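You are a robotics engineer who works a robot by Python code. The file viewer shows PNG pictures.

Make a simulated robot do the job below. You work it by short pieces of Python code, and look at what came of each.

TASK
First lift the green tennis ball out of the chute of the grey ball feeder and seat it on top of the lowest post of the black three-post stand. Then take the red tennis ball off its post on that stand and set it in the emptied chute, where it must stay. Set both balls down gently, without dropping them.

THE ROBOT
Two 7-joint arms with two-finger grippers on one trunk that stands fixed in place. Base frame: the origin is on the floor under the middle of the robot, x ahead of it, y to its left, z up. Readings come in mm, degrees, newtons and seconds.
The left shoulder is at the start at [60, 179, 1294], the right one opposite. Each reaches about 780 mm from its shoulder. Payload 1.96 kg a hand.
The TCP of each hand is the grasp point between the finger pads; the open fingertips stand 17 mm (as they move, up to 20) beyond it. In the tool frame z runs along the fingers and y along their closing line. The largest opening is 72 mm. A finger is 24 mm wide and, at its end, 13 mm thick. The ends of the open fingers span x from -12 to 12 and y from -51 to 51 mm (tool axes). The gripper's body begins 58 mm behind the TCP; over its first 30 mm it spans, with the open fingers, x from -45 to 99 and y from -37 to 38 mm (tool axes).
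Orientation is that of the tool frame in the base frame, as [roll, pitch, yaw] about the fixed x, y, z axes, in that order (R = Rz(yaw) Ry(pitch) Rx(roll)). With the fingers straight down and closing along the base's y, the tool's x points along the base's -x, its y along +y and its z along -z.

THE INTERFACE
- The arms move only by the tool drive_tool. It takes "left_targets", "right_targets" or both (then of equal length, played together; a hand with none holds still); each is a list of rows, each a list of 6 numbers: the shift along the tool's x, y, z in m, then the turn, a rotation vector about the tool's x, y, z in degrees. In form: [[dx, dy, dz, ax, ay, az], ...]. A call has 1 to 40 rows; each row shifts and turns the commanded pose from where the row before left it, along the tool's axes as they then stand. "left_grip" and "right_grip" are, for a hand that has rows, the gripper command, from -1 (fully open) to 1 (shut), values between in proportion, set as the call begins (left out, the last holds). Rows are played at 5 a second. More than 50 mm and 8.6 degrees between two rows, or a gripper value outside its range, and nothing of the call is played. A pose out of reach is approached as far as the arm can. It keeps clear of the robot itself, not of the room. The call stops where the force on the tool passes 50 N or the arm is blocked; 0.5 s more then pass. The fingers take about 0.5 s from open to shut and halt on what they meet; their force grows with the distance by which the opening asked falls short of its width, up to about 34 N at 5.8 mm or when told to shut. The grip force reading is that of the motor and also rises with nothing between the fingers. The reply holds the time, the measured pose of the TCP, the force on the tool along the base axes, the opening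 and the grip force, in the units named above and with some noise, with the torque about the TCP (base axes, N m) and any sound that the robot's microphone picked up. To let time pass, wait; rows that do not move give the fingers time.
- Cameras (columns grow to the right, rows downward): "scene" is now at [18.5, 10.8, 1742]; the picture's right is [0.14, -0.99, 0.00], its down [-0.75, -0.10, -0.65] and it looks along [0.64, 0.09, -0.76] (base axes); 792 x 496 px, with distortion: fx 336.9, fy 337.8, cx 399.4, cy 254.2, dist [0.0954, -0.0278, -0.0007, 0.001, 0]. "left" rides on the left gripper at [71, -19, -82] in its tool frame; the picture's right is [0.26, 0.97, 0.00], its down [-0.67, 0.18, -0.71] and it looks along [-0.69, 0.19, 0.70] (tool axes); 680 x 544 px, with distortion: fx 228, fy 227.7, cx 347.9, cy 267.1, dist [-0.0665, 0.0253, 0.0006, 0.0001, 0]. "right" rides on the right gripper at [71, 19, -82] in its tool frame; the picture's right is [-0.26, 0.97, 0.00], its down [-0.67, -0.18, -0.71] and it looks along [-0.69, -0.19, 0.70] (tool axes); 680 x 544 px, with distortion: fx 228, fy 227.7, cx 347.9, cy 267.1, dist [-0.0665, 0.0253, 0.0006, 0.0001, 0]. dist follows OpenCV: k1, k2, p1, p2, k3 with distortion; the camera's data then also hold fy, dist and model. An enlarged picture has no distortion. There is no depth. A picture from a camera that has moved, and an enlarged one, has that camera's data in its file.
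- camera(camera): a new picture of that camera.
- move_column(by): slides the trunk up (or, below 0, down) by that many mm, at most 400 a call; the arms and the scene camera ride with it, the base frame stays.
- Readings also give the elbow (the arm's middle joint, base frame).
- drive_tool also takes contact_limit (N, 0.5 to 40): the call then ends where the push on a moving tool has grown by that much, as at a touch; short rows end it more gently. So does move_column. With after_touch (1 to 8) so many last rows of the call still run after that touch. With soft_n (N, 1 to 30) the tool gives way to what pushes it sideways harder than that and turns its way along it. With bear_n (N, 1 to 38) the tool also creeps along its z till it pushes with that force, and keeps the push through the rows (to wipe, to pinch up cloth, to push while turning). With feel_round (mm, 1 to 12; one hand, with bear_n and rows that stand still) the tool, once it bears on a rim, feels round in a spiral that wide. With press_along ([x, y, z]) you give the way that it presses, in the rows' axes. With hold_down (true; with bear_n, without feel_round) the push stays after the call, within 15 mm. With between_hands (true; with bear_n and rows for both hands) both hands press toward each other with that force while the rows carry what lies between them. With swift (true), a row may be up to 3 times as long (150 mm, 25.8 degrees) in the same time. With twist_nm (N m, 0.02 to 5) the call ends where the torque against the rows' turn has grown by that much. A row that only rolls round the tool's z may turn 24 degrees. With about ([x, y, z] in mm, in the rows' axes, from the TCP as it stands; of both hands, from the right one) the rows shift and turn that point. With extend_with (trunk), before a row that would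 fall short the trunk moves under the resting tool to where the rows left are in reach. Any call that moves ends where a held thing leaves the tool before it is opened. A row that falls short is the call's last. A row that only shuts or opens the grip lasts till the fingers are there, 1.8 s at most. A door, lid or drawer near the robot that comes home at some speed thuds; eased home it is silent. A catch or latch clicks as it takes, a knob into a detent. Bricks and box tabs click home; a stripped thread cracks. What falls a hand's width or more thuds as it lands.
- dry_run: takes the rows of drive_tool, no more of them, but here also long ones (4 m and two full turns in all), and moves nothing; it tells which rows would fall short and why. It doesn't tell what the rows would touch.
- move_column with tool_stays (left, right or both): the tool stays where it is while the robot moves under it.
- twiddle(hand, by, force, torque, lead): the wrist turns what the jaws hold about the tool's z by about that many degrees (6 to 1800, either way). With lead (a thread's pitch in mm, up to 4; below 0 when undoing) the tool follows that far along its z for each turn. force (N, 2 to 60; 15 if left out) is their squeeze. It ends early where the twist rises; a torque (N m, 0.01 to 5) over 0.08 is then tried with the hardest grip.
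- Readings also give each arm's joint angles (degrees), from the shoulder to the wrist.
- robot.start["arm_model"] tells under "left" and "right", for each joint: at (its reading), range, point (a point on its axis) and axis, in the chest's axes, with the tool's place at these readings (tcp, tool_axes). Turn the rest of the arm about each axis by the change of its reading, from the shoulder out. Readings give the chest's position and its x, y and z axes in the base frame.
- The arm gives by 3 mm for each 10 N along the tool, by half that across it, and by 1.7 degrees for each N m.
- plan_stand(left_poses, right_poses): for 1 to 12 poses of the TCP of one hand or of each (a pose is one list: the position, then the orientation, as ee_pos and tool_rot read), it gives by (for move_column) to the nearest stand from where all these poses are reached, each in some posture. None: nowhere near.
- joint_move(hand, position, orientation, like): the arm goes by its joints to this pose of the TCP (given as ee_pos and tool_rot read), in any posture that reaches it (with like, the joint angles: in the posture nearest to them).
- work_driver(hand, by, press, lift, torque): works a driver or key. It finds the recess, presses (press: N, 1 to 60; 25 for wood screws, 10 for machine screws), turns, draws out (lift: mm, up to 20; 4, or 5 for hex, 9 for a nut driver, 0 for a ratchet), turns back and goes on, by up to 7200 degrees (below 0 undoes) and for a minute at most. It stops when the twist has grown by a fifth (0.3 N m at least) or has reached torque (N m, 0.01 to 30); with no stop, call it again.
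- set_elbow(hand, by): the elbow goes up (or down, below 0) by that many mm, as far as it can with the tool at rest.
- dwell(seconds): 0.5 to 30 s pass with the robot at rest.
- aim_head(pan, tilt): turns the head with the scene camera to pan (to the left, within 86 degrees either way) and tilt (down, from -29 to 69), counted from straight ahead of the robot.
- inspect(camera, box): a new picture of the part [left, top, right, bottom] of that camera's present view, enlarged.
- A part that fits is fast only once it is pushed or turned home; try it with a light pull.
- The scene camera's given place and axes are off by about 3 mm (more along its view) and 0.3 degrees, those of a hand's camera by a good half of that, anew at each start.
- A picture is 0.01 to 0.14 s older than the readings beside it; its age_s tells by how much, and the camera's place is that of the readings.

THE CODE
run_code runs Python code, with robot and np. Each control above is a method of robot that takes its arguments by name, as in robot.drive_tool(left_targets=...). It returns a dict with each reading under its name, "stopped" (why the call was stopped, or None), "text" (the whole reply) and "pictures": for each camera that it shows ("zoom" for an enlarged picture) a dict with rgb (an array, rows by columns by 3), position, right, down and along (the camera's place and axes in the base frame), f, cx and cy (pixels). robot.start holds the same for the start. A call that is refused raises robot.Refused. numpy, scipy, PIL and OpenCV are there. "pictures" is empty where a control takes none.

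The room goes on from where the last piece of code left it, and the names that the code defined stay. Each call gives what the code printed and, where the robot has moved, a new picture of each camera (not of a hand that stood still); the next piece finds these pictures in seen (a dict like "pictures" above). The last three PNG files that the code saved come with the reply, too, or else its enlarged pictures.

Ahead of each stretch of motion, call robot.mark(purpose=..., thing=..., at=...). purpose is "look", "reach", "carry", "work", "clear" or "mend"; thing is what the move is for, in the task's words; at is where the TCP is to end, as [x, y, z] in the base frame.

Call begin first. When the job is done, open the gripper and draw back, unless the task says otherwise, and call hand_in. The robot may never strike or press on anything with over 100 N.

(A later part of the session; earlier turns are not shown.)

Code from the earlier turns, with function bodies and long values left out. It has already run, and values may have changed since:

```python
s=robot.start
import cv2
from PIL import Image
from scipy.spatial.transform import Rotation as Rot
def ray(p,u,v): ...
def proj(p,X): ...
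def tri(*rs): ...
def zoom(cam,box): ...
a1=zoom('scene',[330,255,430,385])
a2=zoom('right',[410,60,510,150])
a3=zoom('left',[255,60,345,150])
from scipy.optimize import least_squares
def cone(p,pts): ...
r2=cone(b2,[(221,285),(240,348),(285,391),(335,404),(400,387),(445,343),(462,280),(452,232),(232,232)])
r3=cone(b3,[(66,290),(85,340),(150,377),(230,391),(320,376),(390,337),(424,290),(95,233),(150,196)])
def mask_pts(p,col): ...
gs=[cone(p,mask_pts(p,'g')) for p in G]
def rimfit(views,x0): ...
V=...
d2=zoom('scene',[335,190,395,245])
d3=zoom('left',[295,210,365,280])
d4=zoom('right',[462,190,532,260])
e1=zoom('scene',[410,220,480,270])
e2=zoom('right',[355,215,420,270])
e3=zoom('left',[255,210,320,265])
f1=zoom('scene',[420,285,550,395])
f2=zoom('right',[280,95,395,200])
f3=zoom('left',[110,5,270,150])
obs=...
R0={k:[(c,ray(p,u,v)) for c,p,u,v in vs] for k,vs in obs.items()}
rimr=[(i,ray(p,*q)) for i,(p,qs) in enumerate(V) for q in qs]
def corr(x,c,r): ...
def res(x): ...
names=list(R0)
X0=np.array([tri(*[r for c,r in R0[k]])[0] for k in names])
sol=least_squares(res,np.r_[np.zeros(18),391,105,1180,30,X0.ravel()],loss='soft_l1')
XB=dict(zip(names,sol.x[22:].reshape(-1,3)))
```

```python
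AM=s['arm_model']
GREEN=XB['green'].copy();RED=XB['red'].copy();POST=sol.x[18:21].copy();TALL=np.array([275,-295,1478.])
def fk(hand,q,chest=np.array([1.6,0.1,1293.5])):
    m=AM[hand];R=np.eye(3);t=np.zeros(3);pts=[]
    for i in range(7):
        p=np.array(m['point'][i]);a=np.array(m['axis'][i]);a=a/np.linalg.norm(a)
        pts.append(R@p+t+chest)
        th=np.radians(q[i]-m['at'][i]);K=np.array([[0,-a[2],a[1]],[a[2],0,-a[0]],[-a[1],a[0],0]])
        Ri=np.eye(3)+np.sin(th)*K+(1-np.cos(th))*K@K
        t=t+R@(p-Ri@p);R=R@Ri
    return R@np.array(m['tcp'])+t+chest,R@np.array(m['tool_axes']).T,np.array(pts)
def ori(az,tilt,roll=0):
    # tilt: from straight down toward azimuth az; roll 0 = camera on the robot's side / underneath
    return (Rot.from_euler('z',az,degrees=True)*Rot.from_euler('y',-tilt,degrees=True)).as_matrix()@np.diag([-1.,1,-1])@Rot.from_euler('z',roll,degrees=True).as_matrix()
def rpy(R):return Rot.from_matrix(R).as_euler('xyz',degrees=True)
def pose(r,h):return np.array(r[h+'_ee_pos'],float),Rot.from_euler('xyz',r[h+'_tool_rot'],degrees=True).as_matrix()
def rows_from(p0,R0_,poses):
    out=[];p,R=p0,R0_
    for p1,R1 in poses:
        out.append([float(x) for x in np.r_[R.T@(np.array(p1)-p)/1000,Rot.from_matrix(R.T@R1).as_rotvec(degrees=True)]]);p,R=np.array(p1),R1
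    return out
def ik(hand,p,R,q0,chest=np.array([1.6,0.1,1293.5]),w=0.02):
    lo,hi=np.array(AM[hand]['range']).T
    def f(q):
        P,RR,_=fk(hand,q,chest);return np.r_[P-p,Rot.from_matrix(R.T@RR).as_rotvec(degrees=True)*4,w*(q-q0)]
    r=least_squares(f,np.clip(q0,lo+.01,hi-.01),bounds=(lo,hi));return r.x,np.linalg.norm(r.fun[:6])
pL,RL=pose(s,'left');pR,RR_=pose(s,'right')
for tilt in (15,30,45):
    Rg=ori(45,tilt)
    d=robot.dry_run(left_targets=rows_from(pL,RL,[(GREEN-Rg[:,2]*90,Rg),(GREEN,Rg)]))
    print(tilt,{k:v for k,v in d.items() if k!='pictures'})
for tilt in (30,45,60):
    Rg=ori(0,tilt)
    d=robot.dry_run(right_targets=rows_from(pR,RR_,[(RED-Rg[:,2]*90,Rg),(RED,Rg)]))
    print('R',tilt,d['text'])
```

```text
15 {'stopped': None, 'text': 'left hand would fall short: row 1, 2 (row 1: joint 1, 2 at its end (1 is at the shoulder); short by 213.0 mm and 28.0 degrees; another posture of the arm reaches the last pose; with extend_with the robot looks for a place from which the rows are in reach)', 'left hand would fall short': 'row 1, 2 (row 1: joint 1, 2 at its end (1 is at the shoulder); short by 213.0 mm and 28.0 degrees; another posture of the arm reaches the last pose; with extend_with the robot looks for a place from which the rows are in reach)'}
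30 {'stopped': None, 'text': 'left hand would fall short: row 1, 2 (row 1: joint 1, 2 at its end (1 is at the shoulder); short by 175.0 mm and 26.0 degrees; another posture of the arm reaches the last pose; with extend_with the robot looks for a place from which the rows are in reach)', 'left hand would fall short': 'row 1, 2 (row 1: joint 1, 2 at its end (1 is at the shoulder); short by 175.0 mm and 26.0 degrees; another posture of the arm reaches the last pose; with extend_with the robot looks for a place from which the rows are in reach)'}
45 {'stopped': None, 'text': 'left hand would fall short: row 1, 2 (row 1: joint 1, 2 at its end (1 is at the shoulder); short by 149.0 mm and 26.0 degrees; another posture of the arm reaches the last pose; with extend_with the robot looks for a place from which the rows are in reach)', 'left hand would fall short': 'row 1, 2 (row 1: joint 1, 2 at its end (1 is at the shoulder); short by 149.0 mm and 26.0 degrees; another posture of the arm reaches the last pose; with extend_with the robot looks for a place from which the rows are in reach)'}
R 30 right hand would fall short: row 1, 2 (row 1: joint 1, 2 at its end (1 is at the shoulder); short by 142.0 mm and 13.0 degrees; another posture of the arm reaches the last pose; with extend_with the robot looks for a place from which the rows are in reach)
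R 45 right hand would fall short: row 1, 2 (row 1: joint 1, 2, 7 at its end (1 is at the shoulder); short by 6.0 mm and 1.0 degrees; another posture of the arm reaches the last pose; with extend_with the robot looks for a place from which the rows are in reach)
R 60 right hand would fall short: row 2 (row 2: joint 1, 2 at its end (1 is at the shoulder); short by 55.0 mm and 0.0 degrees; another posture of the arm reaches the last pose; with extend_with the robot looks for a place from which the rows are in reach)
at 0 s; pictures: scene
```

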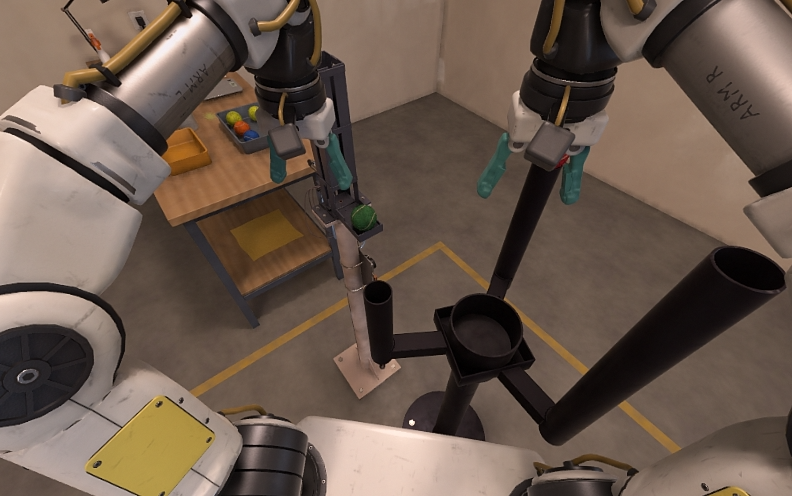

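```python
CH=np.array([1.6,0.1,1293.5])
def swivel(pts):
    S,E,W=pts[1],pts[3],pts[5];a=(W-S)/np.linalg.norm(W-S)
    u=np.array([0,0,1.])-a*a[2];u/=np.linalg.norm(u);l=np.cross(u,a)
    e=E-S;return np.degrees(np.arctan2(e@l,e@u))
def iks(hand,p,R,sw,q0,chest=CH):
    lo,hi=np.array(AM[hand]['range']).T
    def f(q):
        P,RR,pts=fk(hand,q,chest);return np.r_[P-p,Rot.from_matrix(R.T@RR).as_rotvec(degrees=True)*4,(swivel(pts)-sw)*0.5]
    r=least_squares(f,np.clip(q0,lo+.01,hi-.01),bounds=(lo,hi),max_nfev=40);return r.x,np.linalg.norm(r.fun)
BALLP=POST+[0,0,19.5]
for h in (0,100):
  ch=CH+[0,0,h]
  for nm,p,R in [('green30',GREEN,ori(45,30)),('pre',GREEN-ori(45,30)[:,2]*100,ori(45,30)),('post30',BALLP,ori(30,25)),('post0',BALLP,ori(10,30)),('red70',RED,ori(-20,70)),('red60',RED,ori(-25,60)),('prered',RED-ori(-20,65)[:,2]*90,ori(-20,65))]:
    for sw in (30,60,90):
        q,e=iks('left',p,R,sw,np.array([10,70,sw,60,110,-50,-130.]),ch)
        print(h,nm,sw,q.round(),round(e,1),fk('left',q,ch)[2][3].round(),fk('left',q,ch)[2][5].round())
```

```text
0 green30 30 [ 15.  57.  37.  71. 112. -57. -94.] 0.0 [ 298.  221. 1420.] [ 573.  119. 1306.]
0 green30 60 [ 28.  71.  66.  71.  86. -73. -91.] 0.0 [ 305.  272. 1369.] [ 573.  119. 1306.]
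0 green30 90 [ 31.  89.  91.  71.  61. -88. -96.] 0.0 [ 309.  290. 1299.] [ 573.  119. 1306.]
0 pre 30 [ 18.  44.  45.  78. 117. -65. -93.] 0.0 [ 263.  218. 1471.] [ 538.   84. 1393.]
0 pre 60 [ 30.  62.  75.  78.  91. -82. -89.] 0.0 [ 286.  271. 1415.] [ 538.   84. 1393.]
0 pre 90 [ 32.  82.  98.  78.  66. -99. -92.] 0.0 [ 305.  289. 1338.] [ 538.   84. 1393.]
0 post30 30 [ 63.  29.  95. 134. 114. -57. -77.] 0.0 [ 150.  276. 1532.] [ 321.   64. 1375.]
0 post30 60 [ 58.  58.  99. 134.  96. -82. -70.] 0.0 [ 209.  350. 1443.] [ 321.   64. 1375.]
0 post30 90 [  51.   86.  105.  134.   80. -107.  -71.] 0.0 [ 254.  367. 1323.] [ 321.   64. 1375.]
0 post0 30 [ 75.  30. 103. 141. 104. -46. -90.] 0.0 [ 125.  292. 1533.] [ 297.   87. 1367.]
0 post0 60 [ 66.  58. 102. 141.  88. -72. -87.] 0.0 [ 183.  371. 1442.] [ 297.   87. 1367.]
0 post0 90 [ 59.  87. 106. 141.  74. -98. -91.] 0.0 [ 229.  391. 1317.] [ 297.   87. 1367.]
0 red70 30 [ -22.   56.   36.   47.   90.  -30. -113.] 0.0 [ 274.   68. 1421.] [ 497. -155. 1416.]
0 red70 60 [ -14.   66.   68.   47.   65.  -41. -117.] 0.0 [ 298.   88. 1391.] [ 497. -155. 1416.]
0 red70 90 [ -12.   79.   95.   47.   43.  -50. -126.] 0.0 [ 312.   92. 1350.] [ 497. -155. 1416.]
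0 red60 30 [ -26.   60.   34.   32.  124.  -36. -149.] 0.0 [ 276.   54. 1404.] [ 516. -146. 1446.]
0 red60 60 [ -19.   67.   65.   32.   92.  -44. -145.] 0.0 [ 290.   65. 1387.] [ 516. -146. 1446.]
0 red60 90 [ -18.   76.   95.   32.   65.  -51. -147.] 0.0 [ 298.   67. 1364.] [ 516. -146. 1446.]
0 prered 30 [  -9.   38.   49.   74.   90.  -38. -107.] 0.0 [ 239.  123. 1492.] [ 427. -129. 1469.]
0 prered 60 [   2.   56.   80.   74.   68.  -54. -112.] 0.0 [ 288.  153. 1441.] [ 427. -129. 1469.]
0 prered 90 [   1.   75.  103.   74.   48.  -68. -122.] 0.0 [ 319.  151. 1373.] [ 427. -129. 1469.]
100 green30 30 [ 12.  68.  32.  68. 105. -50. -86.] 0.0 [ 320.  215. 1467.] [ 573.  119. 1306.]
100 green30 60 [ 25.  81.  60.  68.  78. -65. -85.] 0.0 [ 317.  264. 1419.] [ 573.  119. 1306.]
100 green30 90 [ 30.  98.  84.  68.  55. -79. -92.] 0.0 [ 308.  283. 1354.] [ 573.  119. 1306.]
100 pre 30 [ 15.  53.  39.  82. 108. -56. -83.] 0.0 [ 290.  216. 1535.] [ 538.   84. 1393.]
100 pre 60 [ 29.  70.  67.  82.  83. -75. -81.] 0.0 [ 301.  275. 1475.] [ 538.   84. 1393.]
100 pre 90 [ 33.  90.  90.  82.  60. -92. -87.] 0.0 [ 306.  297. 1393.] [ 538.   84. 1393.]
100 post30 30 [ 35.  35.  61. 136.  92. -48. -57.] 0.0 [ 215.  249. 1606.] [ 321.   64. 1375.]
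100 post30 60 [ 48.  62.  78. 136.  78. -73. -59.] 0.0 [ 247.  336. 1514.] [ 321.   64. 1375.]
100 post30 90 [ 52.  91.  86. 136.  64. -98. -67.] 0.0 [ 253.  371. 1387.] [ 321.   64. 1375.]
100 post0 30 [ 42.  34.  64. 143.  73. -41. -61.] 0.0 [ 202.  263. 1610.] [ 297.   87. 1367.]
100 post0 60 [ 55.  62.  78. 143.  66. -66. -72.] 0.0 [ 227.  356. 1515.] [ 297.   87. 1367.]
100 post0 90 [ 60.  91.  84. 143.  55. -89. -86.] 0.0 [ 227.  394. 1386.] [ 297.   87. 1367.]
100 red70 30 [-21.  63.  34.  55.  64. -29. -86.] 0.0 [ 289.   69. 1493.] [ 497. -154. 1416.]
100 red70 60 [-11.  74.  64.  55.  48. -39. -98.] 0.0 [ 313.   98. 1455.] [ 497. -154. 1416.]
100 red70 90 [  -8.   88.   91.   55.   31.  -47. -113.] 0.0 [ 323.  107. 1404.] [ 497. -155. 1416.]
100 red60 30 [ -21.   63.   34.   48.  102.  -26. -124.] 0.0 [ 289.   68. 1491.] [ 516. -146. 1446.]
100 red60 60 [ -12.   73.   65.   48.   74.  -37. -125.] 0.0 [ 310.   92. 1460.] [ 516. -146. 1446.]
100 red60 90 [ -10.   85.   92.   48.   52.  -47. -133.] 0.0 [ 319.   99. 1418.] [ 516. -146. 1446.]
100 prered 30 [-10.  45.  45.  83.  67. -36. -83.] 0.0 [ 260.  119. 1569.] [ 427. -129. 1469.]
100 prered 60 [  3.  63.  74.  83.  53. -52. -96.] 0.0 [ 306.  159. 1509.] [ 427. -129. 1469.]
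100 prered 90 [   5.   84.   96.   83.   37.  -65. -111.] 0.0 [ 330.  168. 1427.] [ 427. -129. 1469.]
at 0 s; pictures: none, as the robot has not moved
```

```python
def seg(a,b,r,n):return [np.r_[np.array(a)+(np.array(b)-a)*t,r] for t in np.linspace(0,1,n)]
def spheres(hand,q,chest=CH):
    P,R,pts=fk(hand,q,chest);sg=-1 if hand=='left' else 1
    T=lambda v:P+R@np.array(v,float)
    S={'upper':seg(pts[1],pts[3],55,8),'fore':seg(pts[3],pts[4],55,3)+seg(pts[4],pts[5],46,8),'wrist':seg(pts[5],pts[5],55,1)+seg(pts[5],T([0,0,-95]),48,4),
       'cam':seg(T([80,19*sg,-90]),T([60,19*sg,-120]),32,2),'fing':seg(T([0,44,-58]),T([0,44,8]),13,5)+seg(T([0,-44,-58]),T([0,-44,8]),13,5)}
    return {k:np.array(v) for k,v in S.items()}
qR=np.array(s['right_joint angles']);qL=np.array(s['left_joint angles'])
OB={'right':np.vstack(list(spheres('right',qR).values())),
    'tower':np.array(seg([726,271,1110],[726,271,1450],48,15)),
    'low':np.array(seg([390,104,1000],[390,104,1204],34,10)),
    'redpost':np.array(seg([664,-216,1000],[664,-216,1305],30,14)),
    'cup':np.array([[443,-142,1010,110.]])}
def clear(q,skip=()):
    S=spheres('left',q);out={}
    for o,B in OB.items():
        best=(1e9,'')
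        for k,A in S.items():
            if (o,k) in skip:continue
            d=(np.linalg.norm(A[:,None,:3]-B[None,:,:3],axis=2)-A[:,None,3]-B[None,:,3]).min()
            if d<best[0]:best=(round(d),k)
        out[o]=best
    return out
print(clear(qL))
def jpath(q1,verbose=False):
    P=[];m={}
    for t in np.linspace(0,1,21):
        q=qL+(q1-qL)*t;P.append(fk('left',q)[0]);c=clear(q)
        if verbose:print(round(t,2),P[-1].round(),c)
        for k in c:m[k]=min(m.get(k,(1e9,'')),c[k])
    P=np.array(P);return round(np.linalg.norm(np.diff(P,axis=0),axis=1).sum()+np.linalg.norm(P[-1]-GREEN)),m['right'],m['tower'],m['low']
print(np.linalg.norm(pL-GREEN))
for p,R in [(GREEN-ori(45,30)[:,2]*100,ori(45,30)),(GREEN-ori(45,20)[:,2]*110,ori(45,20)),([560,185,1280],ori(35,20)),([520,200,1320],ori(30,15)),([480,200,1350],ori(20,15)),([450,220,1400],ori(20,10))]:
    for sw in (0,15,30,45,60):
        q,e=iks('left',np.array(p),R,sw,np.array([10,50,sw,70,130,-60,-110.]))
        print(np.round(p),sw,q.round(),round(e,1),jpath(q))
```

```text
{'right': (147, 'fing'), 'tower': (302, 'wrist'), 'low': (228, 'fing'), 'redpost': (445, 'fing'), 'cup': (409, 'upper')}
438.49459753018044
[ 604.  150. 1230.] 0 [ -11.   36.    0.   78.  148.  -52. -107.] 0.0 (494, (53, 'fore'), (112, 'fing'), (101, 'cam'))
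[ 604.  150. 1230.] 15 [  5.  38.  24.  78. 131. -58. -99.] 0.0 (495, (40, 'fore'), (112, 'fing'), (100, 'cam'))
[ 604.  150. 1230.] 30 [ 18.  44.  45.  78. 117. -65. -93.] 0.0 (497, (24, 'fore'), (112, 'fing'), (94, 'cam'))
[ 604.  150. 1230.] 45 [ 26.  52.  61.  78. 103. -74. -90.] 0.0 (506, (8, 'fore'), (112, 'fing'), (83, 'cam'))
[ 604.  150. 1230.] 60 [ 30.  62.  75.  78.  91. -82. -89.] 0.0 (530, (-10, 'fore'), (112, 'fing'), (73, 'cam'))
[ 613.  159. 1247.] 0 [  -7.   40.    0.   66.  162.  -62. -121.] 0.0 (513, (55, 'cam'), (96, 'wrist'), (127, 'cam'))
[ 613.  159. 1247.] 15 [   6.   42.   22.   66.  146.  -66. -113.] 0.0 (517, (44, 'fore'), (96, 'wrist'), (127, 'cam'))
[ 613.  159. 1247.] 30 [  16.   47.   42.   66.  131.  -71. -107.] 0.0 (524, (26, 'wrist'), (96, 'wrist'), (122, 'cam'))
[ 613.  159. 1247.] 45 [  24.   53.   59.   66.  117.  -77. -103.] 0.0 (537, (6, 'wrist'), (96, 'wrist'), (114, 'cam'))
[ 613.  159. 1247.] 60 [  28.   61.   73.   66.  103.  -84. -100.] 0.0 (562, (-14, 'fore'), (96, 'wrist'), (106, 'cam'))
[ 560  185 1280] 0 [  -2.   24.    2.   85.  164.  -56. -134.] 0.4 (473, (81, 'cam'), (123, 'fing'), (97, 'cam'))
[ 560  185 1280] 15 [  20.   27.   32.   85.  148.  -60. -124.] 0.0 (477, (69, 'cam'), (123, 'fing'), (97, 'cam'))
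[ 560  185 1280] 30 [  36.   35.   56.   85.  132.  -66. -116.] 0.0 (484, (48, 'wrist'), (123, 'fing'), (92, 'cam'))
[ 560  185 1280] 45 [  43.   44.   72.   85.  119.  -73. -110.] 0.0 (508, (28, 'wrist'), (123, 'fing'), (76, 'cam'))
[ 560  185 1280] 60 [  46.   55.   84.   85.  106.  -82. -106.] 0.0 (547, (9, 'fore'), (123, 'fing'), (61, 'cam'))
[ 520  200 1320] 0 [  18.   17.   22.   89.  164.  -64. -142.] 3.5 (470, (91, 'cam'), (146, 'wrist'), (126, 'cam'))
[ 520  200 1320] 15 [  34.   20.   43.   89.  156.  -66. -136.] 0.0 (476, (79, 'cam'), (146, 'wrist'), (126, 'cam'))
[ 520  200 1320] 30 [  50.   29.   67.   89.  141.  -71. -127.] 0.0 (495, (58, 'wrist'), (146, 'wrist'), (117, 'cam'))
[ 520  200 1320] 45 [  55.   40.   82.   89.  128.  -78. -120.] 0.0 (532, (36, 'wrist'), (146, 'wrist'), (96, 'fing'))
[ 520  200 1320] 60 [  56.   51.   92.   89.  115.  -86. -115.] 0.0 (579, (17, 'fore'), (146, 'wrist'), (71, 'fing'))
[ 480  200 1350] 0 [  54.   10.   59.   96.  164.  -66. -151.] 5.0 (473, (94, 'cam'), (185, 'wrist'), (133, 'fing'))
[ 480  200 1350] 15 [  62.   13.   70.   96.  159.  -67. -148.] 0.0 (480, (86, 'cam'), (185, 'wrist'), (126, 'fing'))
[ 480  200 1350] 30 [  70.   25.   86.   96.  145.  -72. -138.] 0.0 (516, (60, 'wrist'), (185, 'wrist'), (100, 'fing'))
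[ 480  200 1350] 45 [  69.   37.   95.   96.  132.  -79. -130.] 0.0 (565, (39, 'wrist'), (185, 'wrist'), (71, 'fing'))
[ 480  200 1350] 60 [  67.   49.  103.   96.  120.  -87. -124.] 0.0 (618, (20, 'wrist'), (185, 'wrist'), (44, 'fing'))
[ 450  220 1400] 0 [  78.   12.   82.   90.  164.  -80. -155.] 7.5 (515, (91, 'wrist'), (204, 'wrist'), (152, 'fing'))
[ 450  220 1400] 15 [  78.   12.   83.   90.  164.  -80. -155.] 0.1 (516, (90, 'wrist'), (204, 'wrist'), (151, 'fing'))
[ 450  220 1400] 30 [  79.   23.   94.   90.  151.  -84. -145.] 0.0 (559, (66, 'wrist'), (199, 'wrist'), (123, 'fing'))
[ 450  220 1400] 45 [  76.   34.  101.   90.  140.  -89. -137.] 0.0 (611, (42, 'wrist'), (195, 'wrist'), (94, 'fing'))
[ 450  220 1400] 60 [  72.   45.  108.   90.  129.  -96. -130.] 0.0 (663, (19, 'wrist'), (196, 'wrist'), (66, 'fing'))
at 0 s; pictures: none, as the robot has not moved
```

```python
Rg=ori(45,30)
pre=GREEN-Rg[:,2]*95
q,e=iks('left',pre,Rg,15,np.array([5,38,24,78,131,-58,-99.]))
robot.mark(purpose='reach',thing='green tennis ball',at=[float(x) for x in GREEN.round(1)])
r=robot.joint_move(hand='left',position=[float(x) for x in pre],orientation=[float(x) for x in rpy(Rg)],like=[float(x) for x in q])
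print(pre,q.round(1));print(r['text'])
```

```text
[ 605.84979784  151.7879422  1225.51632489] [  5.1  39.   23.9  78.1 131.2 -57.4 -98.6]
t: 3.5
left_ee_pos: [605.8, 151.1, 1225.3]
left_tool_rot: [179.9, 30.0, -135.0]
left_wrist_force: [0.3, 0.1, -0.9]
left_torque: [0.02, -0.04, 0.0]
left_opening: 71.9
left_finger_force: 0.1
left_joint angles: [6.4, 38.9, 26.0, 78.5, 129.9, -58.2, -98.0]
left_elbow: [253.8, 184.9, 1484.6]
right_ee_pos: [329.8, -87.4, 1518.3]
right_tool_rot: [179.9, -0.1, 180.0]
right_wrist_force: [0.4, -0.5, 1.0]
right_torque: [0.02, -0.01, 0.0]
right_opening: 72.3
right_finger_force: 0.2
right_joint angles: [-97.5, -17.9, -56.9, 76.5, 163.8, -112.7, -144.5]
right_elbow: [97.7, -239.9, 1555.7]
trunk travel left (down, up): [-839.0, 151.0]
chest position: [2.6, -0.1, 1293.7]
chest axes: [[1.0, 0.0, -0.0017], [0.0, 1.0, 0.0001], [0.0017, -0.0001, 1.0]]
head pan, tilt: [7.8, 49.5]
at 4 s; pictures: scene, left
```

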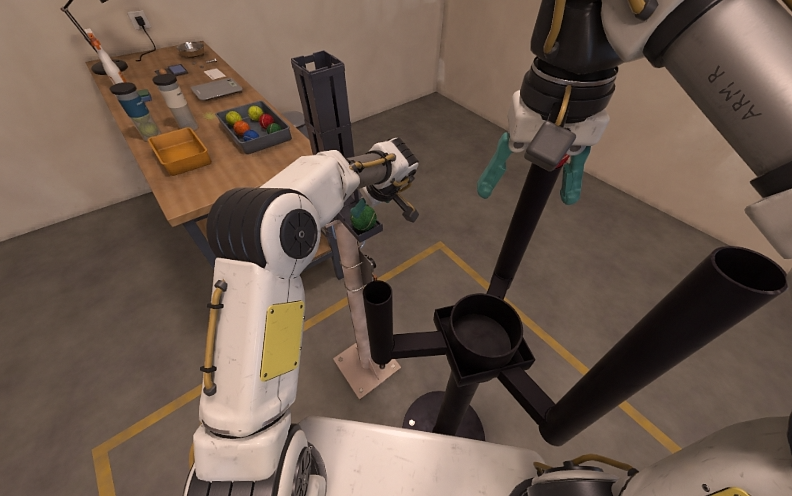

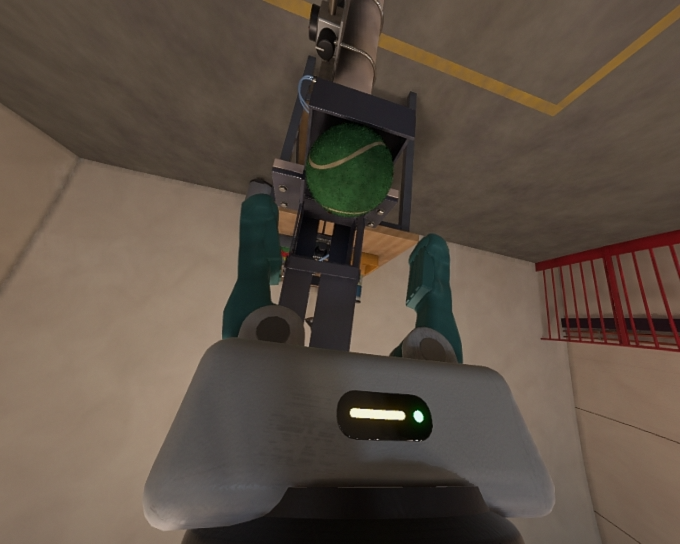

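```python
g1=zoom('left',[270,70,440,230])
g2=zoom('left',[220,180,480,340])
def spherefit(p,col,rad=33.4,it=4):
    pts=mask_pts(p,col)
    for _ in range(it):
        ry,a,e=cone(p,pts);keep=e>-max(0.08,1.2*e.std());pts=pts[keep]
    ry,a,e=cone(p,pts)
    return ry,a,ry[0]+ry[1]*rad/np.sin(a),e.std(),len(pts)
ry,a,X,e,n=spherefit(g1,'g');print(X,e,n)
p,R=pose(r,'left')
print('tool',R.T@(X-p),'BA',R.T@(GREEN-p))
X2,e=tri(ry,corr(sol.x,0,gs[0][0]),corr(sol.x,1,gs[1][0]),corr(sol.x,2,gs[2][0]));print(X2,e,R.T@(X2-p),np.linalg.norm(X2-ry[0])*np.sin(a))
im=(255*(g2['rgb']/255.)**0.6).astype(np.uint8).copy()
for sy in(-1,1):
    for x in(-12,0,12):
        for z in(-20,0,17):
            u=proj(g2,p+R@np.array([x,36*sy,z]));cv2.circle(im,tuple(int(round(t)) for t in u),2,(255,0,0),-1)
Image.fromarray(im).save('g2.png')
im=(255*(g1['rgb']/255.)**0.6).astype(np.uint8).copy()
for k in ('FRtop','FLtop','FLbot','Lstep','Lstepb','green'):
    cv2.circle(im,tuple(int(round(t)) for t in proj(g1,XB[k])),3,(255,0,0),-1)
for u in mask_pts(g1,'g'):cv2.circle(im,(int(u[0]),int(u[1])),1,(255,255,0),-1)
Image.fromarray(im).save('g1.png')
```

```text
[ 636.689394    183.05314072 1148.48753006] 0.13871591568078226 38
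tool [-7.68010812e-02  5.97301382e-01  8.87409192e+01] BA [-0.55993411  0.28530107 95.07413039]
[ 637.99391448  185.03340444 1145.37885865] [1.0, 0.4, 0.8, 0.4] [-0.53397668  1.0683976  92.59528226] 34.08253271135231
at 4 s; pictures: g2.png, g1.png
```

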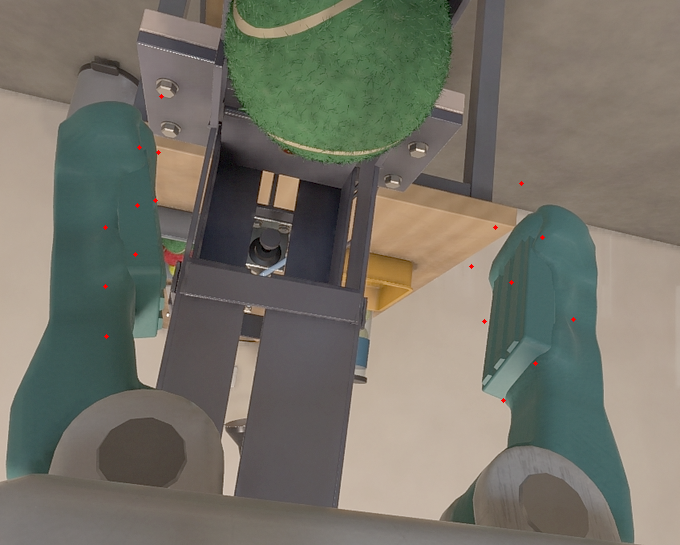

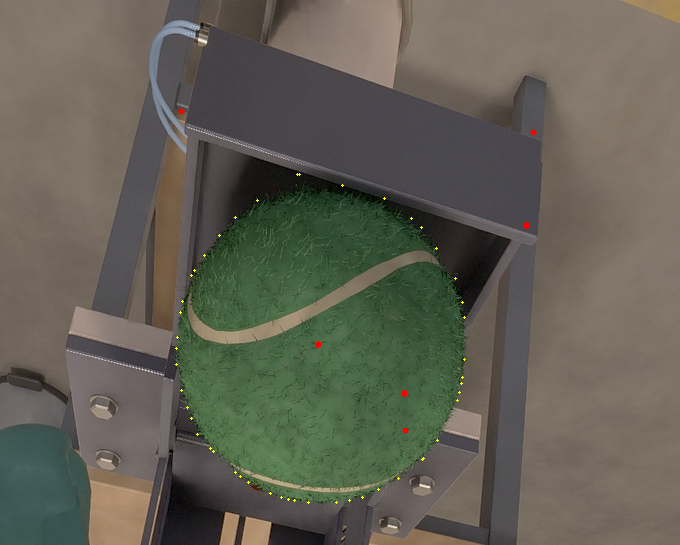

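```python
def brief(r):
    print('t',r['t'],'stop',r['stopped'],'p',r['left_ee_pos'],'rot',r['left_tool_rot'],'F',r['left_wrist_force'],'open',r['left_opening'],'ff',r['left_finger_force'],'q',r['left_joint angles'],'elb',r['left_elbow'],'chest',r['chest position'])
    known=set(s.keys())
    for k in r:
        if k not in known:print('   ',k,':',r[k])
d=np.array([-0.5,0.7,92.0])/1000
rows=[[*map(float,d/8),0,0,0]]*8
print(robot.dry_run(left_targets=rows)['text'])
r=robot.drive_tool(left_targets=rows,left_grip=-1,contact_limit=6)
brief(r)
```

```text
every row is in reach
t 7.7 stop None p [638.7, 185.3, 1146.1] rot [179.9, 30.0, -134.9] F [0.2, -1.4, 1.0] open 71.9 ff 0.1 q [7.4, 51.5, 22.9, 71.8, 124.8, -51.3, -97.3] elb [292.5, 193.9, 1435.0] chest [2.6, -0.4, 1293.8]
    left joints allow a turn about the tool's z of : [80.0, -280.0]
at 8 s; pictures: scene, left
```

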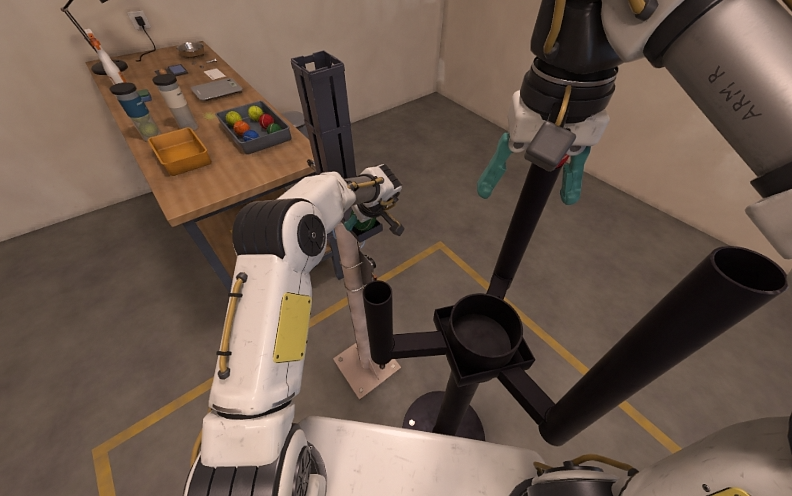

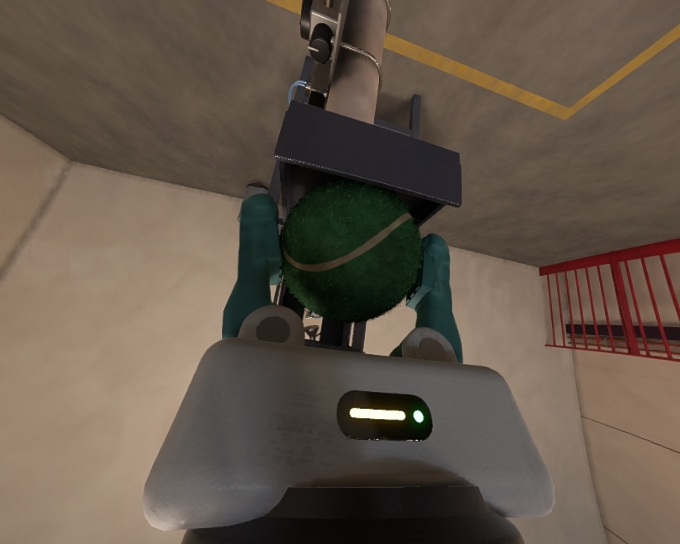

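```python
h0=zoom('left',[260,160,450,340])
p,R=pose(r,'left')
ry,a,X,e,n=spherefit(h0,'g',34.2);print('before',X,R.T@(X-p),e,n)
r=robot.drive_tool(left_targets=[[0]*6],left_grip=-0.68)
brief(r)
pG,RG=pose(r,'left')
h1=zoom('left',[260,160,450,340])
```

```text
before [ 635.47760287  186.02745727 1146.20718353] [ 1.47001674  2.7977367  -0.96759794] 0.2668132930221681 30
t 8.6 stop None p [638.7, 183.7, 1144.6] rot [179.8, 29.8, -134.9] F [-0.7, 0.1, -0.6] open 59.9 ff 3.8 q [7.4, 51.8, 22.9, 71.7, 124.8, -51.4, -97.4] elb [292.4, 193.6, 1435.3] chest [3.0, 0.1, 1293.7]
    left_mean force : [0.26, -0.61, 0.81]
    right_mean force : [-0.1, 0.0, 0.23]
    left joints allow a turn about the tool's z of : [80.0, -280.0]
at 9 s; pictures: scene, left, 038_zoom.png, 040_zoom.png
```

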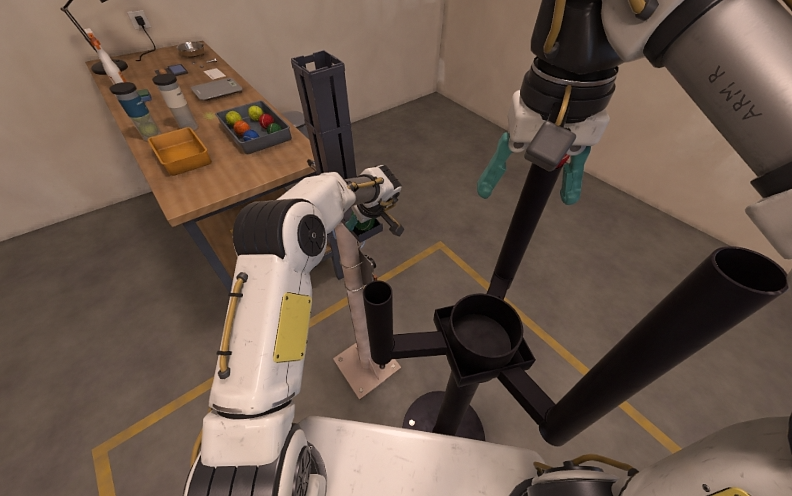

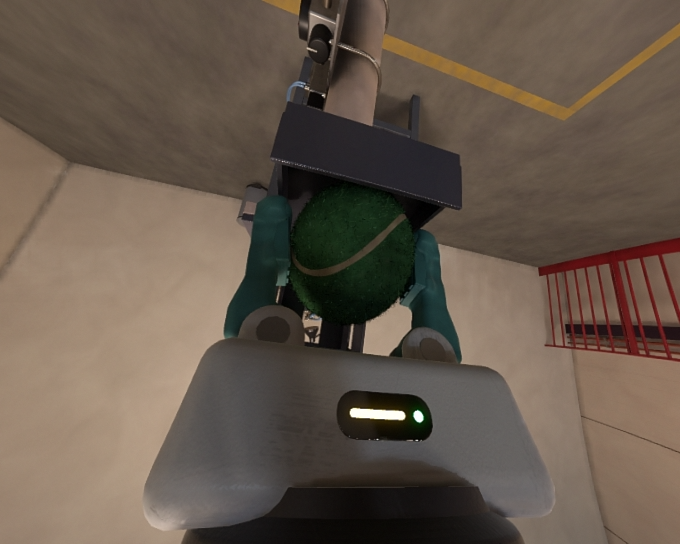

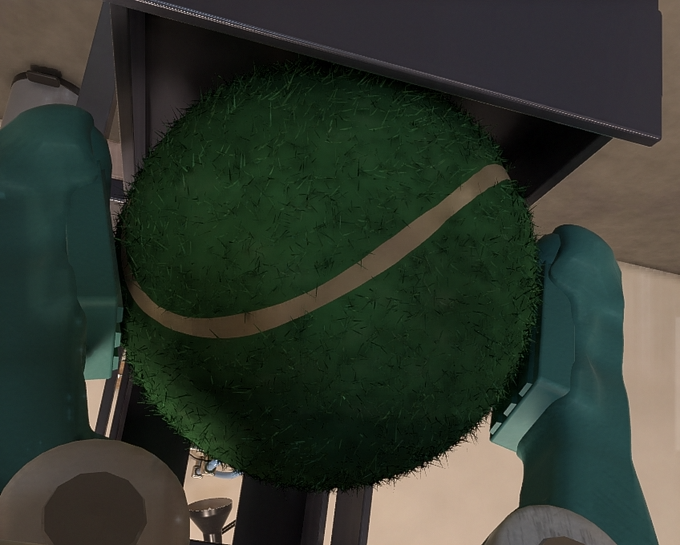

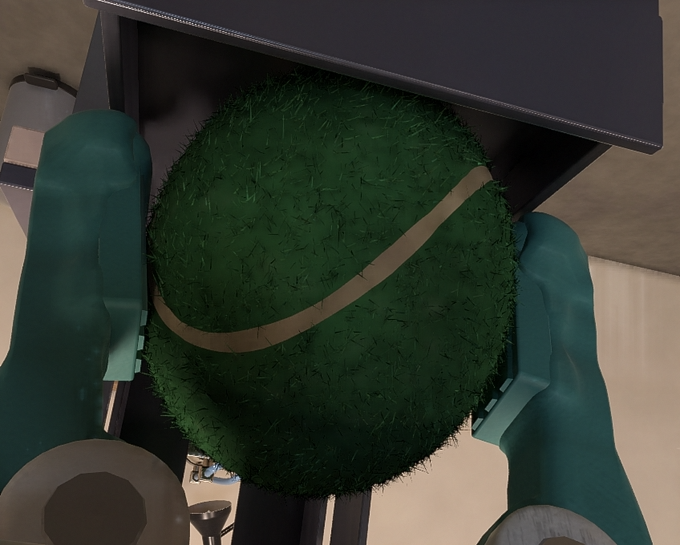

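```python
r=robot.drive_tool(left_targets=[[0]*6],left_grip=-0.55)
brief(r)
from scipy.spatial.transform import Slerp
from math import comb
def bez(C,t):
    n=len(C)-1;return sum(comb(n,i)*t**i*(1-t)**(n-i)*np.array(C[i],float) for i in range(n+1))
def path(C,Ra,Rb,n,r0=0.,r1=1.,ease=0.75):
    T=np.linspace(0,1,400);P=np.array([bez(C,t) for t in T]);L=np.r_[0,np.cumsum(np.linalg.norm(np.diff(P,axis=0),axis=1))]
    sl=Slerp([0,1],Rot.from_matrix([Ra,Rb]));out=[]
    for i in range(1,n+1):
        u=i/n;u=u-ease*np.sin(2*np.pi*u)/(2*np.pi)
        v=np.clip((u-r0)/(r1-r0),0,1);v=.5*v+.5*v*v*(3-2*v)
        out.append((bez(C,np.interp(u*L[-1],L,T)),sl(min(v,1)).as_matrix()))
    return out
def sim(poses,q,step=2):
    q=np.array(q,float)
    for i,(p,R) in enumerate(poses):
        q,e=ik('left',p,R,q)
        if i%step==0 or i==len(poses)-1:print(i,p.round(),q.round(),round(e,1),clear(q))
    return q
p,R=pose(r,'left')
Rp=ori(35,22)
above=POST+[0,0,19.5+42]
ps=path([p,p+[0,0,110],p+[-60,-40,150],above+[40,10,45],above],R,Rp,16,0.2,0.95)
qa=sim(ps,r['left_joint angles'])
rows=rows_from(p,R,ps)
print(np.abs(rows).max(0))
print(robot.dry_run(left_targets=rows_from(p,R,ps+[(BALLP-[0,0,5],Rp)]))['text'])
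h2=zoom('left',[260,160,450,340])
```

```text
t 10.0 stop None p [638.0, 184.6, 1147.1] rot [179.9, 30.0, -135.0] F [-1.0, -0.4, 0.7] open 57.9 ff 2.4 q [7.4, 51.7, 23.0, 71.6, 124.7, -51.4, -97.3] elb [289.4, 194.2, 1434.4] chest [2.6, -0.1, 1293.7]
    left_mean force : [-0.39, -0.15, 0.11]
    right_mean force : [-0.31, -0.09, -0.05]
    left joints allow a turn about the tool's z of : [80.0, -280.0]
0 [ 638.  185. 1153.] [  7.  52.  23.  71. 125. -52. -98.] 0.0 {'right': (175, 'fore'), 'tower': (66, 'fing'), 'low': (112, 'fore'), 'redpost': (258, 'cam'), 'cup': (179, 'cam')}
2 [ 636.  184. 1174.] [   8.   49.   24.   71.  126.  -54. -100.] 0.0 {'right': (171, 'fore'), 'tower': (68, 'fing'), 'low': (114, 'cam'), 'redpost': (258, 'cam'), 'cup': (190, 'cam')}
4 [ 625.  178. 1215.] [   9.   44.   26.   73.  129.  -57. -101.] 0.0 {'right': (158, 'fore'), 'tower': (78, 'fing'), 'low': (110, 'cam'), 'redpost': (256, 'cam'), 'cup': (209, 'cam')}
6 [ 582.  159. 1260.] [  12.   32.   30.   83.  134.  -59. -103.] 0.0 {'right': (142, 'fore'), 'tower': (119, 'fing'), 'low': (94, 'cam'), 'redpost': (260, 'cam'), 'cup': (224, 'cam')}
8 [ 514.  136. 1278.] [  16.   18.   34.   99.  142.  -57. -106.] 0.0 {'right': (107, 'fore'), 'tower': (186, 'fing'), 'low': (76, 'cam'), 'redpost': (286, 'cam'), 'cup': (227, 'cam')}
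10 [ 451.  118. 1275.] [  18.    5.   37.  113.  152.  -52. -110.] 0.0 {'right': (79, 'wrist'), 'tower': (248, 'fing'), 'low': (43, 'fing'), 'redpost': (309, 'fing'), 'cup': (222, 'fing')}
12 [ 411.  109. 1262.] [  17.   -2.   37.  122.  158.  -49. -111.] 0.0 {'right': (68, 'wrist'), 'tower': (287, 'fing'), 'low': (19, 'fing'), 'redpost': (325, 'fing'), 'cup': (203, 'fing')}
14 [ 394.  104. 1250.] [  16.   -5.   38.  127.  159.  -47. -110.] 0.0 {'right': (70, 'wrist'), 'tower': (304, 'fing'), 'low': (11, 'fing'), 'redpost': (332, 'fing'), 'cup': (193, 'fing')}
15 [ 390.  103. 1246.] [  16.   -5.   38.  128.  159.  -46. -110.] 0.0 {'right': (72, 'wrist'), 'tower': (308, 'fing'), 'low': (9, 'fing'), 'redpost': (334, 'fing'), 'cup': (189, 'fing')}
[0.02904995 0.01483585 0.03064996 0.8041087  1.42866543 1.61332364]
every row is in reach
at 10 s; pictures: scene, 044_zoom.png
```

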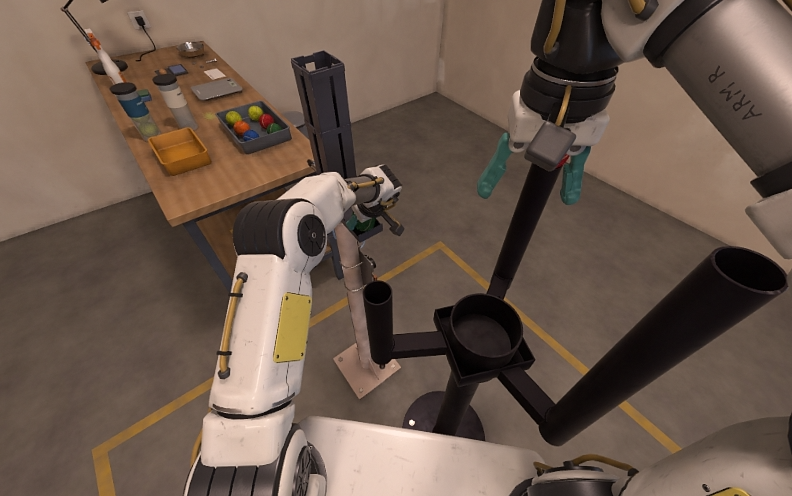

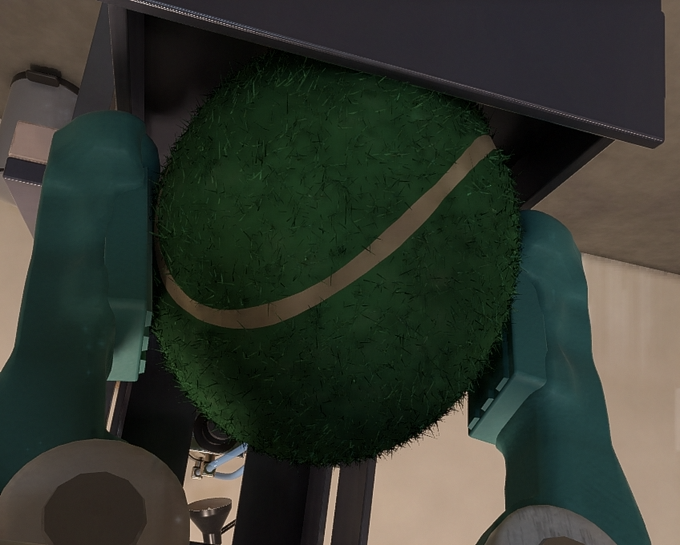

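```python
r=robot.dwell(seconds=0.5);brief(r)
h3=zoom('left',[260,160,450,340])
h4=zoom('right',[455,185,535,260])
h5=zoom('scene',[335,185,395,245])
for i,p_ in enumerate((h3,h4,h5)):
    Image.fromarray((255*(p_['rgb']/255.)**0.6).astype(np.uint8)).save(f'h{i}.png')
```

```text
t 10.5 stop None p [639.4, 185.3, 1145.5] rot [179.7, 29.9, -134.9] F [-1.0, 0.1, -0.3] open 53.2 ff 21.3 q [7.5, 51.7, 23.0, 71.8, 124.7, -51.4, -97.3] elb [289.4, 194.2, 1434.4] chest [3.1, -0.1, 1293.7]
    left_mean force : [-0.52, 0.0, 0.5]
    right_mean force : [-0.01, -0.09, -0.02]
at 11 s; pictures: scene, left, h0.png, h1.png, h2.png
```

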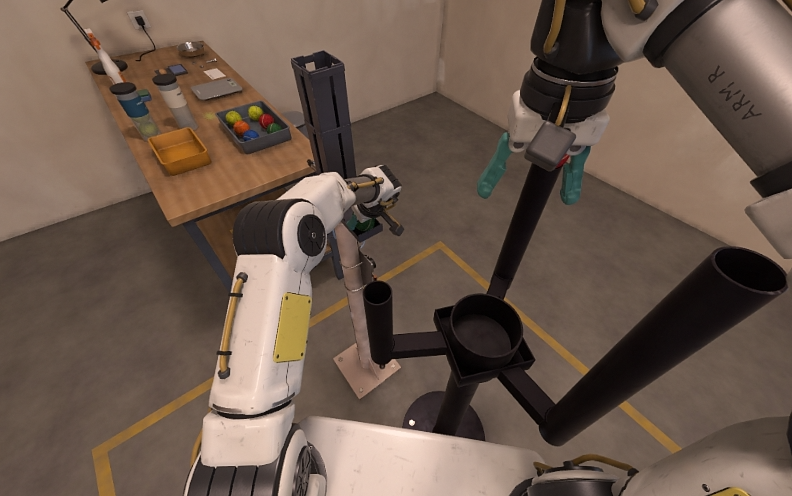

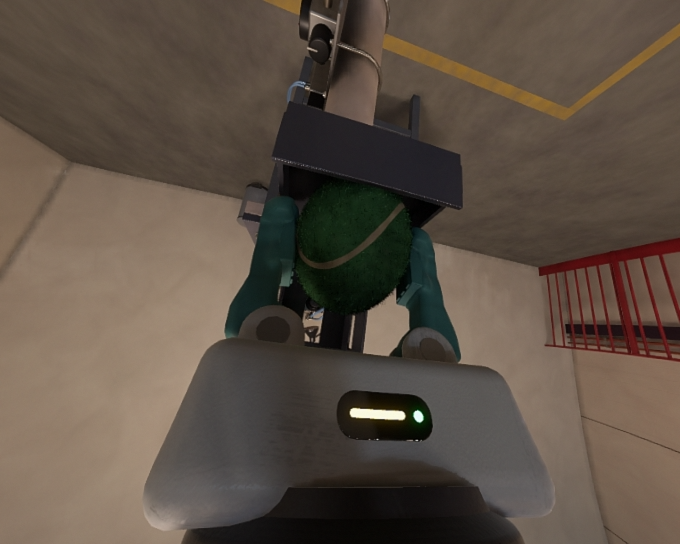

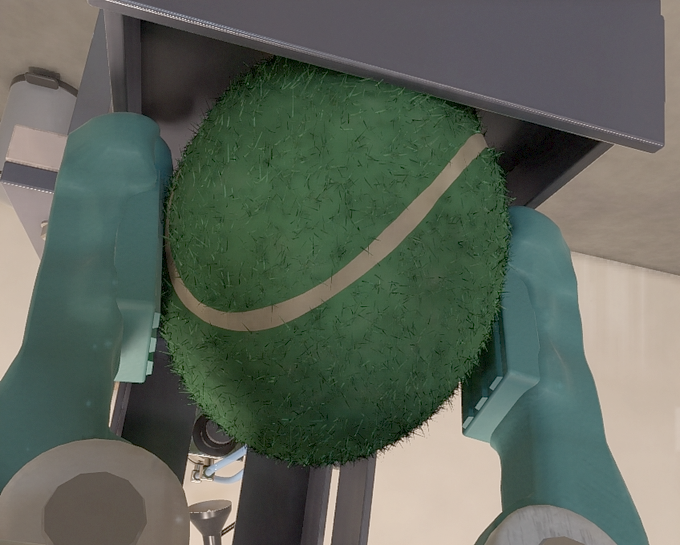

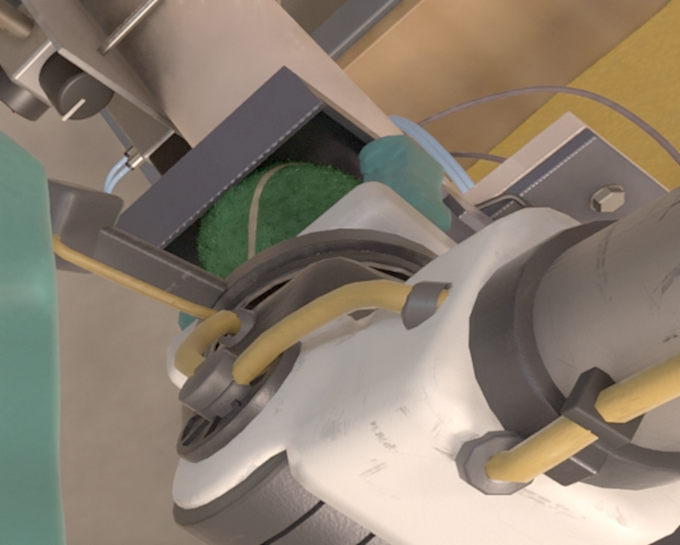

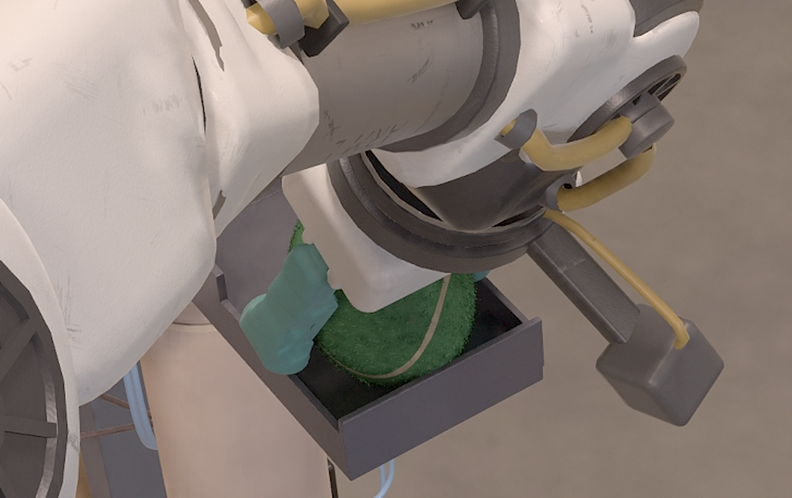

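```python
def jp(q0,q1,verbose=False):
    P=[];m={}
    for t in np.linspace(0,1,21):
        q=q0+(q1-q0)*t;P.append(fk('left',q)[0]);c=clear(q)
        if verbose:print(round(t,2),P[-1].round(),c)
        for k in c:m[k]=min(m.get(k,(1e9,'')),c[k])
    P=np.array(P);return round(np.linalg.norm(np.diff(P,axis=0),axis=1).sum()),round(np.linalg.norm(P[-1]-P[0])),m['right'],m['low'],m['redpost']
p,R=pose(r,'left')
for az0,t0 in ((35,22),(15,25),(0,25)):
    Rp=ori(az0,t0)
    ps=path([p,p+[0,0,110],p+[-60,-40,150],above+[40,10,45],above],R,Rp,16,0.2,0.95)
    q=np.array(r['left_joint angles'])
    for pp,RR in ps+[(BALLP+[0,0,65],Rp)]:q,e=ik('left',pp,RR,q)
    print(az0,t0,q.round(),round(swivel(fk('left',q)[2])),robot.dry_run(left_targets=rows_from(p,R,ps+[(BALLP-[0,0,5],Rp),(BALLP+[0,0,65],Rp)]))['text'])
    for az,tl in ((-20,80),(-30,80),(-30,90),(-40,85)):
        Rr=ori(az,tl)
        for sw in (45,75):
            q1,e=iks('left',RED-Rr[:,2]*90,Rr,sw,np.array([-5,65,75,60,50,-55,-105.]))
            q2,e2=ik('left',RED+[0,0,45],Rr,q1)
            print('   ',az,tl,sw,q1.round(),round(e,1),jp(q,q1),q2.round(),round(e2,1),clear(q2)['right'])
```

```text
35 22 [  16.   -8.   37.  125.  162.  -50. -114.] -5 every row is in reach
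    -20 80 45 [  3.  49.  67.  88.  44. -48. -78.] 0.0 (374, 359, (13, 'fore'), (22, 'fing'), (64, 'fing')) [ -13.   62.   64.   50.   54.  -38. -104.] 0.0 (48, 'fore')
    -20 80 75 [  8.  70.  90.  88.  32. -60. -96.] 0.0 (398, 359, (25, 'fore'), (11, 'fing'), (68, 'fing')) [ -10.   73.   88.   50.   38.  -45. -114.] 0.0 (81, 'fore')
    -30 80 45 [ 11.  48.  68.  91.  37. -34. -75.] 0.0 (372, 351, (30, 'fore'), (23, 'fing'), (65, 'fing')) [  -8.   61.   64.   54.   60.  -26. -109.] 0.0 (63, 'fore')
    -30 80 75 [  16.   70.   91.   91.   34.  -46. -100.] 0.0 (403, 351, (38, 'fore'), (9, 'fing'), (66, 'fing')) [  -4.   73.   88.   54.   47.  -34. -122.] 0.0 (92, 'fore')
    -30 90 45 [ 10.  51.  64.  95.  13. -42. -55.] 0.0 (385, 346, (47, 'fore'), (25, 'fing'), (56, 'fing')) [ -8.  59.  56.  59.  26. -25. -70.] 0.0 (65, 'fore')
    -30 90 75 [ 17.  74.  87.  95.  12. -47. -84.] 0.0 (401, 346, (54, 'fore'), (12, 'fing'), (61, 'fing')) [ -2.  73.  83.  59.  23. -31. -96.] 0.0 (106, 'fore')
    -40 85 45 [ 17.  50.  66.  93.   7. -24. -50.] 0.0 (380, 344, (49, 'fore'), (25, 'fing'), (63, 'fing')) [-10.  54.  43.  56.  19.  -7. -52.] 0.0 (57, 'fore')
    -40 85 75 [ 23.  72.  89.  93.  24. -30. -94.] 0.0 (402, 344, (53, 'fore'), (12, 'fing'), (61, 'fing')) [  -1.   67.   76.   56.   51.  -16. -114.] 0.0 (102, 'fore')
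15 25 [  -2.  -12.   17.  131.  164.  -40. -135.] -4 every row is in reach
    -20 80 45 [  3.  49.  67.  88.  44. -48. -78.] 0.0 (380, 359, (17, 'fore'), (24, 'fing'), (65, 'fing')) [ -13.   62.   64.   50.   54.  -38. -104.] 0.0 (48, 'fore')
    -20 80 75 [  8.  70.  90.  88.  32. -60. -96.] 0.0 (446, 359, (34, 'fore'), (10, 'fing'), (65, 'fing')) [ -10.   73.   88.   50.   38.  -45. -114.] 0.0 (81, 'fore')
    -30 80 45 [ 11.  48.  68.  91.  37. -34. -75.] 0.0 (379, 351, (32, 'fore'), (25, 'fing'), (66, 'fing')) [  -8.   61.   64.   54.   60.  -26. -109.] 0.0 (63, 'fore')
    -30 80 75 [  16.   70.   91.   91.   34.  -46. -100.] 0.0 (453, 351, (46, 'fore'), (9, 'fing'), (61, 'fing')) [  -4.   73.   88.   54.   47.  -34. -122.] 0.0 (92, 'fore')
    -30 90 45 [ 10.  51.  64.  95.  13. -42. -55.] 0.0 (385, 346, (50, 'fore'), (25, 'fing'), (57, 'fing')) [ -8.  59.  56.  59.  26. -25. -70.] 0.0 (65, 'fore')
    -30 90 75 [ 17.  74.  87.  95.  12. -47. -84.] 0.0 (452, 346, (61, 'fore'), (12, 'fing'), (56, 'fing')) [ -2.  73.  83.  59.  23. -31. -96.] 0.0 (106, 'fore')
    -40 85 45 [ 17.  50.  66.  93.   7. -24. -50.] 0.0 (380, 344, (53, 'fore'), (26, 'fing'), (62, 'fing')) [-10.  54.  43.  56.  19.  -7. -52.] 0.0 (57, 'fore')
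    -40 85 75 [ 23.  72.  89.  93.  24. -30. -94.] 0.0 (455, 344, (60, 'fore'), (14, 'fing'), (53, 'fing')) [  -1.   67.   76.   56.   51.  -16. -114.] 0.0 (102, 'fore')
0 25 [ -42.  -14.  -23.  133.  158.  -38. -147.] 6 every row is in reach
    -20 80 45 [  3.  49.  67.  88.  44. -48. -78.] 0.0 (406, 359, (19, 'fore'), (25, 'fing'), (67, 'fing')) [ -13.   62.   64.   50.   54.  -38. -104.] 0.0 (48, 'fore')
    -20 80 75 [  8.  70.  90.  88.  32. -60. -96.] 0.0 (521, 359, (37, 'fore'), (25, 'fing'), (60, 'fing')) [ -10.   73.   88.   50.   38.  -45. -114.] 0.0 (81, 'fore')
    -30 80 45 [ 11.  48.  68.  91.  37. -34. -75.] 0.0 (410, 351, (30, 'fore'), (25, 'fing'), (64, 'fing')) [  -8.   61.   64.   54.   60.  -26. -109.] 0.0 (63, 'fore')
    -30 80 75 [  16.   70.   91.   91.   34.  -46. -100.] 0.0 (535, 351, (47, 'fore'), (24, 'fing'), (53, 'fing')) [  -4.   73.   88.   54.   47.  -34. -122.] 0.0 (92, 'fore')
    -30 90 45 [ 10.  51.  64.  95.  13. -42. -55.] 0.0 (413, 346, (46, 'fore'), (24, 'fing'), (59, 'fing')) [ -8.  59.  56.  59.  26. -25. -70.] 0.0 (65, 'fore')
    -30 90 75 [ 17.  74.  87.  95.  12. -47. -84.] 0.0 (539, 346, (55, 'fore'), (18, 'cam'), (49, 'fing')) [ -2.  73.  83.  59.  23. -31. -96.] 0.0 (106, 'fore')
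    -40 85 45 [ 17.  50.  66.  93.   7. -24. -50.] 0.0 (416, 344, (47, 'fore'), (25, 'fing'), (59, 'fing')) [-10.  54.  43.  56.  19.  -7. -52.] 0.0 (57, 'fore')
    -40 85 75 [ 23.  72.  89.  93.  24. -30. -94.] 0.0 (548, 344, (57, 'fore'), (21, 'cam'), (44, 'fing')) [  -1.   67.   76.   56.   51.  -16. -114.] 0.0 (102, 'fore')
at 11 s; pictures: scene
```

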